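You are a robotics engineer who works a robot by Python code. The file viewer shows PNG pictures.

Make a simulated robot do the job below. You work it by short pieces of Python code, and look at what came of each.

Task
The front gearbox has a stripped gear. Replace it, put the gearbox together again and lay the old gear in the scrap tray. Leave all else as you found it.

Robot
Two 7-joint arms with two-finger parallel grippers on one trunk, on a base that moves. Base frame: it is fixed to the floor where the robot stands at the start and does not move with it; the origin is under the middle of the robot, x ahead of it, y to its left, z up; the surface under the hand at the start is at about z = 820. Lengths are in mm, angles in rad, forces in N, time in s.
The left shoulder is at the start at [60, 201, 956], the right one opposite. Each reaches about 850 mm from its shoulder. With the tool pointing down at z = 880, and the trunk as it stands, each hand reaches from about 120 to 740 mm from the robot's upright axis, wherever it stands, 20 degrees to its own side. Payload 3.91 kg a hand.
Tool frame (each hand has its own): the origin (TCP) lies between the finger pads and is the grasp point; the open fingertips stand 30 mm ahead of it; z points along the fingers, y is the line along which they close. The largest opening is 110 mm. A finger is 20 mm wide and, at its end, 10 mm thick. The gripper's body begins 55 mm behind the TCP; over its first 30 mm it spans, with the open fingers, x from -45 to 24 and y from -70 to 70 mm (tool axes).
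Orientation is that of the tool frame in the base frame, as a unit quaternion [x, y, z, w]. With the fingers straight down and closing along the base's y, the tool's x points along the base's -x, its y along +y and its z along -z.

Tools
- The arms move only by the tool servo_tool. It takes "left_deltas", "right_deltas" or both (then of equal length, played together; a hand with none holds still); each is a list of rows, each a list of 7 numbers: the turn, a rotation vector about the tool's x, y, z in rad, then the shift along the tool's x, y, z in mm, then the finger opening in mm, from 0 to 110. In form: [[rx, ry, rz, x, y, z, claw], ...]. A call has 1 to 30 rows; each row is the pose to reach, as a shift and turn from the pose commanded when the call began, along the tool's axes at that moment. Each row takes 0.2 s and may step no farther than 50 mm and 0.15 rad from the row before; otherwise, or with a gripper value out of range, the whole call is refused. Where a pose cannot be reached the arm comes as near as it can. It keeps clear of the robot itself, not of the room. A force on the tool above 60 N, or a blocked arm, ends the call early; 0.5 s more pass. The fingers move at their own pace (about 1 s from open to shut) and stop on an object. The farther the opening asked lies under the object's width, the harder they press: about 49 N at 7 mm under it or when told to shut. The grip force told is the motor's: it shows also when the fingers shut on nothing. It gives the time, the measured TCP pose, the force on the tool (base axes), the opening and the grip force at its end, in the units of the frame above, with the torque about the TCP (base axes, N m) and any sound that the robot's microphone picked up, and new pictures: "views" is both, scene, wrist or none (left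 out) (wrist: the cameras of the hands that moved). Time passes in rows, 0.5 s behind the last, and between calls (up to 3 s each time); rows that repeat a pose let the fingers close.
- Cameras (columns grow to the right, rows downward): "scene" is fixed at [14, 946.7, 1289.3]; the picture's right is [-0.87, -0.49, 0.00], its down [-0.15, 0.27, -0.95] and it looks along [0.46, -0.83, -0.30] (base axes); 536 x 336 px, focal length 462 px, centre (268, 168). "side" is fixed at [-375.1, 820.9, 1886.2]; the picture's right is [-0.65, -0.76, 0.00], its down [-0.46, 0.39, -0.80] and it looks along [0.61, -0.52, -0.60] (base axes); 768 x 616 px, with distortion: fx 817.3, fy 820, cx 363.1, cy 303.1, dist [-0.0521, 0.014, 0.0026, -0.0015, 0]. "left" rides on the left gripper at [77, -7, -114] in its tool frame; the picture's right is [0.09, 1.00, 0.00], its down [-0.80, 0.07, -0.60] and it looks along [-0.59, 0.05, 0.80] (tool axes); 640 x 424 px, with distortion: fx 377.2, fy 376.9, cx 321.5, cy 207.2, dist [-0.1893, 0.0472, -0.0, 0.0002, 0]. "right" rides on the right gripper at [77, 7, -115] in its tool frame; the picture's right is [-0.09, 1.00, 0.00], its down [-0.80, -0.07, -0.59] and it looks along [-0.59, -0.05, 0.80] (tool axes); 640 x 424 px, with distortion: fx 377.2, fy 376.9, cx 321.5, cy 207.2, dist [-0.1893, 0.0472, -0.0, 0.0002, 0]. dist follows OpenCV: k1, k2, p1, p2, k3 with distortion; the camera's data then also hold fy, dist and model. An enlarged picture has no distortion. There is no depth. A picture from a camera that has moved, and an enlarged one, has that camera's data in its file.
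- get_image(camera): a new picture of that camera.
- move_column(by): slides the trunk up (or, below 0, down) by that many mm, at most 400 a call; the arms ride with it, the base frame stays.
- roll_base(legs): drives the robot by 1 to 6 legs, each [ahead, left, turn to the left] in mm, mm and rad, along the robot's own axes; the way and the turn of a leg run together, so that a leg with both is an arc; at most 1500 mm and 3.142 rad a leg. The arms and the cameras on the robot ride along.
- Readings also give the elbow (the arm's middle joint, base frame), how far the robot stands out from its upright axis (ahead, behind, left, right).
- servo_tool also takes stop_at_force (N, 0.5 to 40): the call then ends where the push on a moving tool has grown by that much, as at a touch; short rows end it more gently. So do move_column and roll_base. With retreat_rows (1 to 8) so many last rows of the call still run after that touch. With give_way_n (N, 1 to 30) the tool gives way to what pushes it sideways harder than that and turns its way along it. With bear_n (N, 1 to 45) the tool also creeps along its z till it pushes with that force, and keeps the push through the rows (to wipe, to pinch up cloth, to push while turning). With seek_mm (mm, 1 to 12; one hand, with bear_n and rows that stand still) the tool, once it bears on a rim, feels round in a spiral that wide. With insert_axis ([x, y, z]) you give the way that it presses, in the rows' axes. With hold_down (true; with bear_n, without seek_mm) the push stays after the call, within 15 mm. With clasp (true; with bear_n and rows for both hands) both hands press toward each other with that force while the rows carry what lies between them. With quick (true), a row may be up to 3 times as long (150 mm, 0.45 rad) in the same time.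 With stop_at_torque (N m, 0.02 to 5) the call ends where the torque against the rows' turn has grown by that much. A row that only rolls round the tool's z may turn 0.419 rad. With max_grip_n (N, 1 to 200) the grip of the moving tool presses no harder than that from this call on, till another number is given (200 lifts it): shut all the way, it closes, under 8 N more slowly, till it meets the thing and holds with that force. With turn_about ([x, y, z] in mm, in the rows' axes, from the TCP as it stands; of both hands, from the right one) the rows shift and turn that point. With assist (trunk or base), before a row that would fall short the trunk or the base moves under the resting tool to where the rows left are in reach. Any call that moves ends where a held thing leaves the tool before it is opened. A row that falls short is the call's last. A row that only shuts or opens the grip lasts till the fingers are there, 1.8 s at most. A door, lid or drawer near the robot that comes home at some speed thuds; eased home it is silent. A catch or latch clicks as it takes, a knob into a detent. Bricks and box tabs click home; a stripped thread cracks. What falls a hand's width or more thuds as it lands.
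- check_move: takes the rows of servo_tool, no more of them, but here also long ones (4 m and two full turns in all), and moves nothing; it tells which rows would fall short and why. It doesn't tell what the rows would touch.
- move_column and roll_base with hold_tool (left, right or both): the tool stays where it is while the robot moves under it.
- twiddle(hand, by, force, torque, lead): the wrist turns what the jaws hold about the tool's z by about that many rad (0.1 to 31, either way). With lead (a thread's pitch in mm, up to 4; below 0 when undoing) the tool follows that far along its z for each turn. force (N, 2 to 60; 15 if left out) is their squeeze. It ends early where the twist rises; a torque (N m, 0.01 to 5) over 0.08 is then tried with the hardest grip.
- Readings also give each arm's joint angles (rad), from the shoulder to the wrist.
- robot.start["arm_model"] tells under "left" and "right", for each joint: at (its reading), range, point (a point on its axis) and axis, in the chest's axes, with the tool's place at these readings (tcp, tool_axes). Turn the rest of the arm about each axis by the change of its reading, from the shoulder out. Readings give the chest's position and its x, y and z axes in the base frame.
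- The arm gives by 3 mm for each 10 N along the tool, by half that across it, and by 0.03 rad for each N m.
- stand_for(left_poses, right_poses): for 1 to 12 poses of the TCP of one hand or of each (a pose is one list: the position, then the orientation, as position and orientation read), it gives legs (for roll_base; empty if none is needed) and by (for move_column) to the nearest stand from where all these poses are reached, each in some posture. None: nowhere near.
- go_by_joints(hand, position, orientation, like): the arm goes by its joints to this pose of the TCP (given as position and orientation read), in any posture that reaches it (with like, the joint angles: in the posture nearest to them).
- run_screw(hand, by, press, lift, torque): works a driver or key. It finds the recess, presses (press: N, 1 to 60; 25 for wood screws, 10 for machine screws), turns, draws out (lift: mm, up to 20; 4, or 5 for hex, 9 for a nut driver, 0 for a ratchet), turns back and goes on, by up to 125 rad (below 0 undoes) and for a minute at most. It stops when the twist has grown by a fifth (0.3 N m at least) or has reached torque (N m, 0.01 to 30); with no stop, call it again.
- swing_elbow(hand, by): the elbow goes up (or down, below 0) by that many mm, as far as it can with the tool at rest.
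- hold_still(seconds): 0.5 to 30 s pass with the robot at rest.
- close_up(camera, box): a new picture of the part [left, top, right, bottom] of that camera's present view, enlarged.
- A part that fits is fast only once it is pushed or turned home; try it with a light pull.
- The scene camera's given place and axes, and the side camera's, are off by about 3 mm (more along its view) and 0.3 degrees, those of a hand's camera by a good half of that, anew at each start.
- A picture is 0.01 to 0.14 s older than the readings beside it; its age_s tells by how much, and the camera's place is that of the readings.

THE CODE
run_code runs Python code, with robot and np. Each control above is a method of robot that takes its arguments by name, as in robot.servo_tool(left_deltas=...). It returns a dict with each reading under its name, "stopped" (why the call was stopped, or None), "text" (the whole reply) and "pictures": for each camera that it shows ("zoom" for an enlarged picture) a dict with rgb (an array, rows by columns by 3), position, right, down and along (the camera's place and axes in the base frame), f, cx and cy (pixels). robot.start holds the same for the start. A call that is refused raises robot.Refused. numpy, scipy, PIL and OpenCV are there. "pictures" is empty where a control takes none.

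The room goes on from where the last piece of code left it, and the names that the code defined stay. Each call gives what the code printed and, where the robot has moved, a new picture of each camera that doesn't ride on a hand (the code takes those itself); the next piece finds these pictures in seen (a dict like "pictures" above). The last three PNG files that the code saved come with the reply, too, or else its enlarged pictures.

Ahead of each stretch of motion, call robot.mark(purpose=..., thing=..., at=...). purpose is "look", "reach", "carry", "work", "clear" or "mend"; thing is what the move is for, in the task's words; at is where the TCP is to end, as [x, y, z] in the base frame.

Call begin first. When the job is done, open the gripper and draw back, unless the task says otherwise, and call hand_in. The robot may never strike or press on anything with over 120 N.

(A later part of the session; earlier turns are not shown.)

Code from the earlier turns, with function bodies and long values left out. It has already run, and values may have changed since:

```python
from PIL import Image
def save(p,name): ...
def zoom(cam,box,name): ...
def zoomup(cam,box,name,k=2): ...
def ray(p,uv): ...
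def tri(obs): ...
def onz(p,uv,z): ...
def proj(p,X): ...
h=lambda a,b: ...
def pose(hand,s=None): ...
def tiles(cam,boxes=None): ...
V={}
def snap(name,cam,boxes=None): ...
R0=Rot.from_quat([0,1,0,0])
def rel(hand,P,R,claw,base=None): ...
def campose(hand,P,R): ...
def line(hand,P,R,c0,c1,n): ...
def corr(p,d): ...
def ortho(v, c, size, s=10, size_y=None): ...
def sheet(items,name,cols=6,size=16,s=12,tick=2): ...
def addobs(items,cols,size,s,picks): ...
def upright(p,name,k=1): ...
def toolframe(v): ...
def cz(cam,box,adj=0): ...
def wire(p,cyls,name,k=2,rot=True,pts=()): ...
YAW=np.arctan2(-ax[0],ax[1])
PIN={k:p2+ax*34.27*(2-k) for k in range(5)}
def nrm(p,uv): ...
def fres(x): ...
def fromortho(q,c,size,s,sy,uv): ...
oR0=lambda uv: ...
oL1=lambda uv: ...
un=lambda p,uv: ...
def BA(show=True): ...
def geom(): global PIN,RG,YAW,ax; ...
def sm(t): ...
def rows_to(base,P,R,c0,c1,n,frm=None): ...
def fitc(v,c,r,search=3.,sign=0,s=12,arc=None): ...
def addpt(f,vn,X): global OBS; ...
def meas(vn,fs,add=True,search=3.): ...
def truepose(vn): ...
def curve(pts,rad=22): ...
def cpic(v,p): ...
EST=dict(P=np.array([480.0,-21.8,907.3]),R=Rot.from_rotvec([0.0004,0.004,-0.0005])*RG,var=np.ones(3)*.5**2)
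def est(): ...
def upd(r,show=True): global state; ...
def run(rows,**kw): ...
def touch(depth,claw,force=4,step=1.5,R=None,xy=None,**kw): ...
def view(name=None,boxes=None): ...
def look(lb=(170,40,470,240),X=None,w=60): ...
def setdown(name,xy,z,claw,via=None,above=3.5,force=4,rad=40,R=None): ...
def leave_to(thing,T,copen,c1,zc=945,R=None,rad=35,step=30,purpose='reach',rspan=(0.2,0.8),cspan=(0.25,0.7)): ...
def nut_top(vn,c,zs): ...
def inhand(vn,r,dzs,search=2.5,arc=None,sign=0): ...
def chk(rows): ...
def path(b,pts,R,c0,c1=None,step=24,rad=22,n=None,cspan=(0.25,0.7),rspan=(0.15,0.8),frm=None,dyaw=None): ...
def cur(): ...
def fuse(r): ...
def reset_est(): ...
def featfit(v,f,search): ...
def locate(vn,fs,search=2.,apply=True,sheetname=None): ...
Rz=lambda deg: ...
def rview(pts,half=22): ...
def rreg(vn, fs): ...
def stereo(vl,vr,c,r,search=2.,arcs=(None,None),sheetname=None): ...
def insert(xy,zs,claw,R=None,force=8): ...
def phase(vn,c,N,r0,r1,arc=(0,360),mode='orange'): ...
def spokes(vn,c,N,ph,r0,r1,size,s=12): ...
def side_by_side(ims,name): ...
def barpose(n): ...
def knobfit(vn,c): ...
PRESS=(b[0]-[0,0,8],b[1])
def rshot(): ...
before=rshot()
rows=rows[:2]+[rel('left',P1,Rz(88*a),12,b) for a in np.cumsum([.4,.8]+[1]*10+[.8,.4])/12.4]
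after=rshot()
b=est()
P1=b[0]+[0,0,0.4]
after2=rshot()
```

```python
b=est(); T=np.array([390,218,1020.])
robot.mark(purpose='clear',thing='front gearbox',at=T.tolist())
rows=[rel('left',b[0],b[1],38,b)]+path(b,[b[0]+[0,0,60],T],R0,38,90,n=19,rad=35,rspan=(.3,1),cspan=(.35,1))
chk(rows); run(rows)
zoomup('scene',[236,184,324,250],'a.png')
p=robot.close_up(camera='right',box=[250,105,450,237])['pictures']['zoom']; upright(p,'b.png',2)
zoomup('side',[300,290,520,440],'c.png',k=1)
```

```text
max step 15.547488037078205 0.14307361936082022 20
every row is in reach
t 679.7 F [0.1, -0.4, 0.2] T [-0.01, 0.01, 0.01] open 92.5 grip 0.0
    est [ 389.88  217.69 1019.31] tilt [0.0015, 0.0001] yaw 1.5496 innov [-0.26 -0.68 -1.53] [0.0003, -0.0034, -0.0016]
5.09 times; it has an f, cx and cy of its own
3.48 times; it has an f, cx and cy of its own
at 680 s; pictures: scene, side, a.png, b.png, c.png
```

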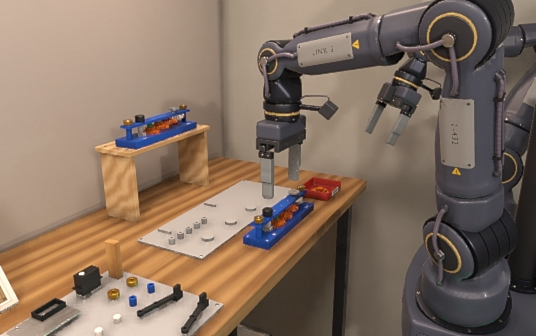

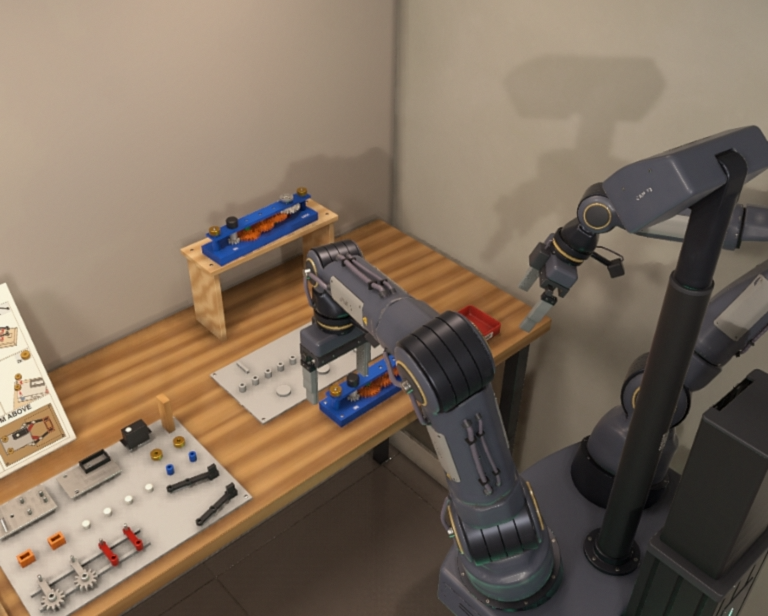

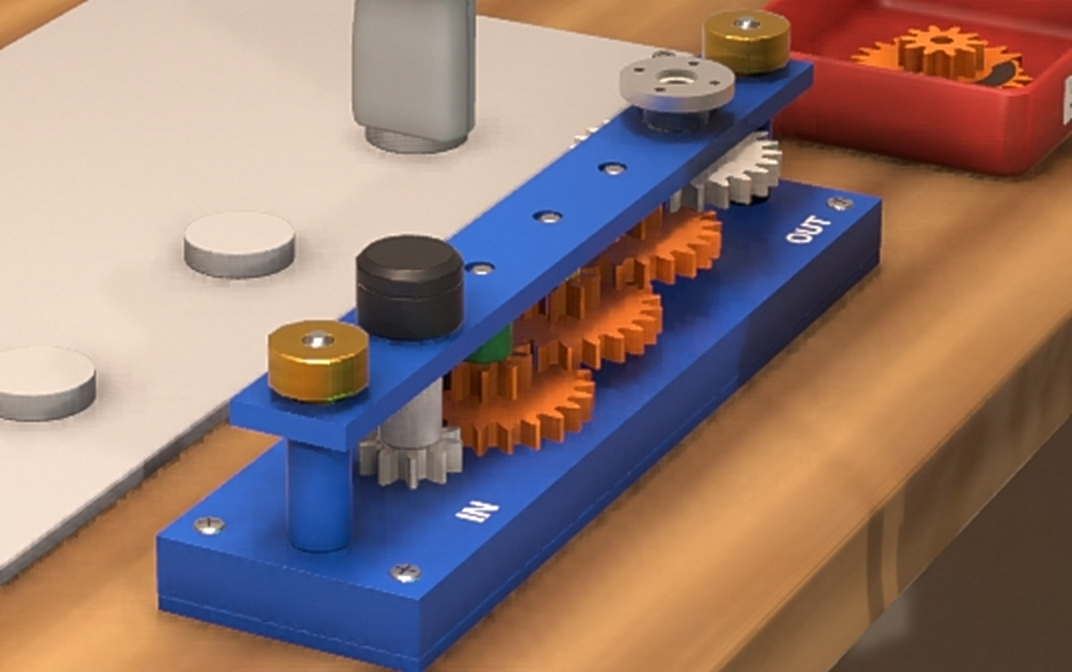

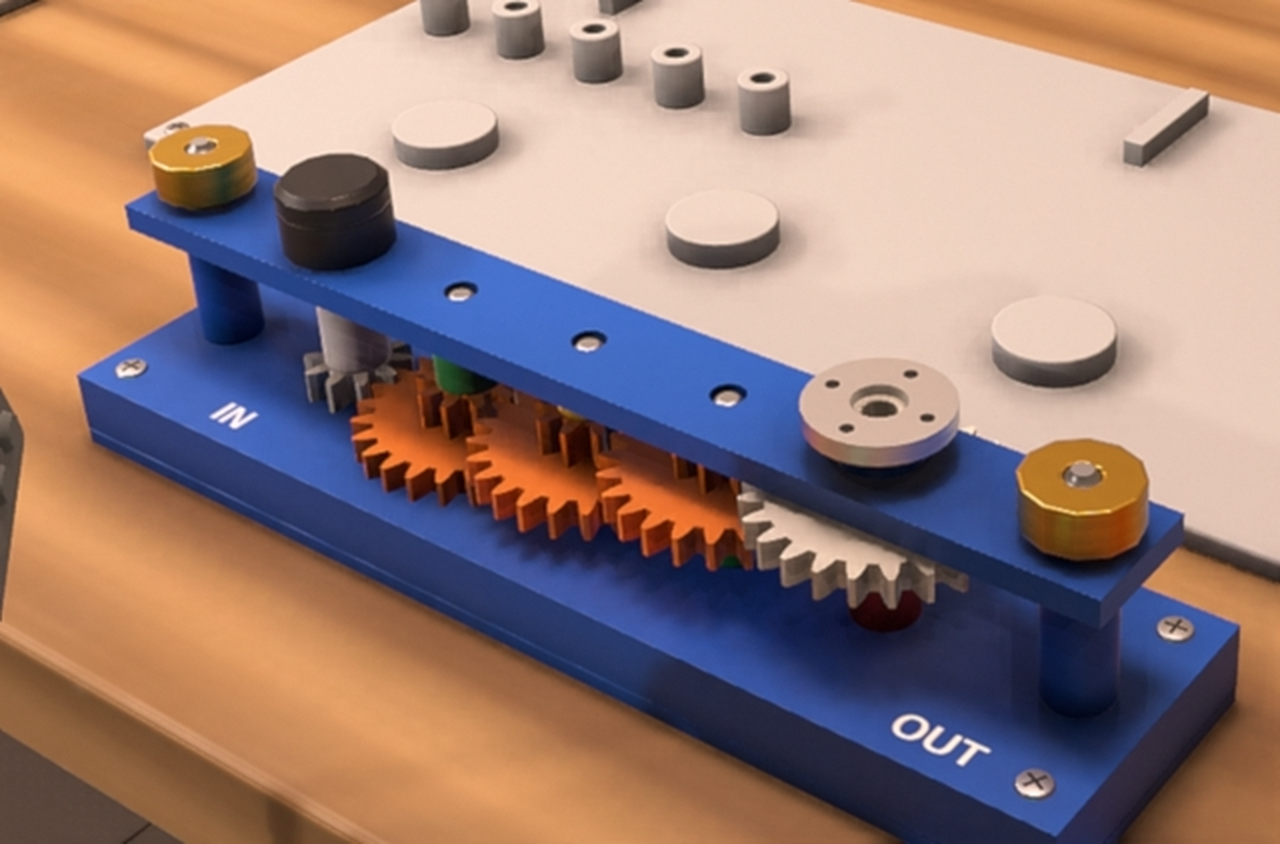

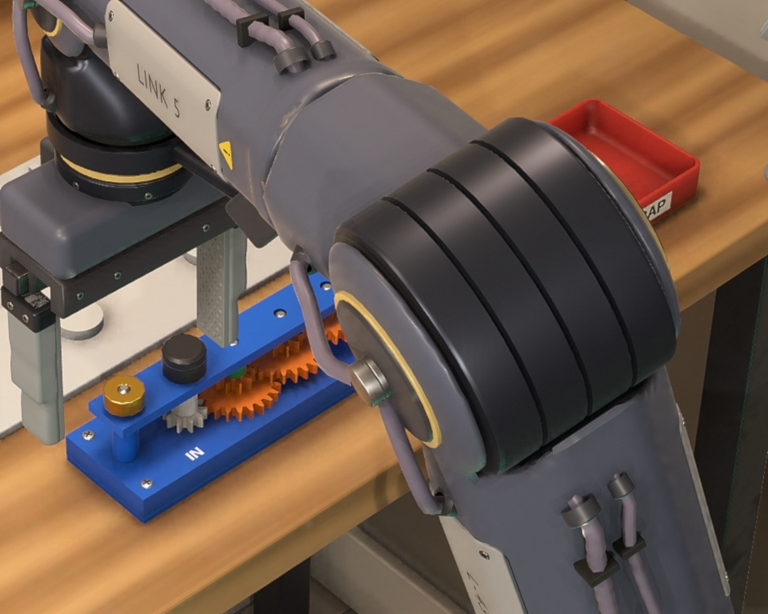

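Request:
hand_in()

```text
Handed in.
```

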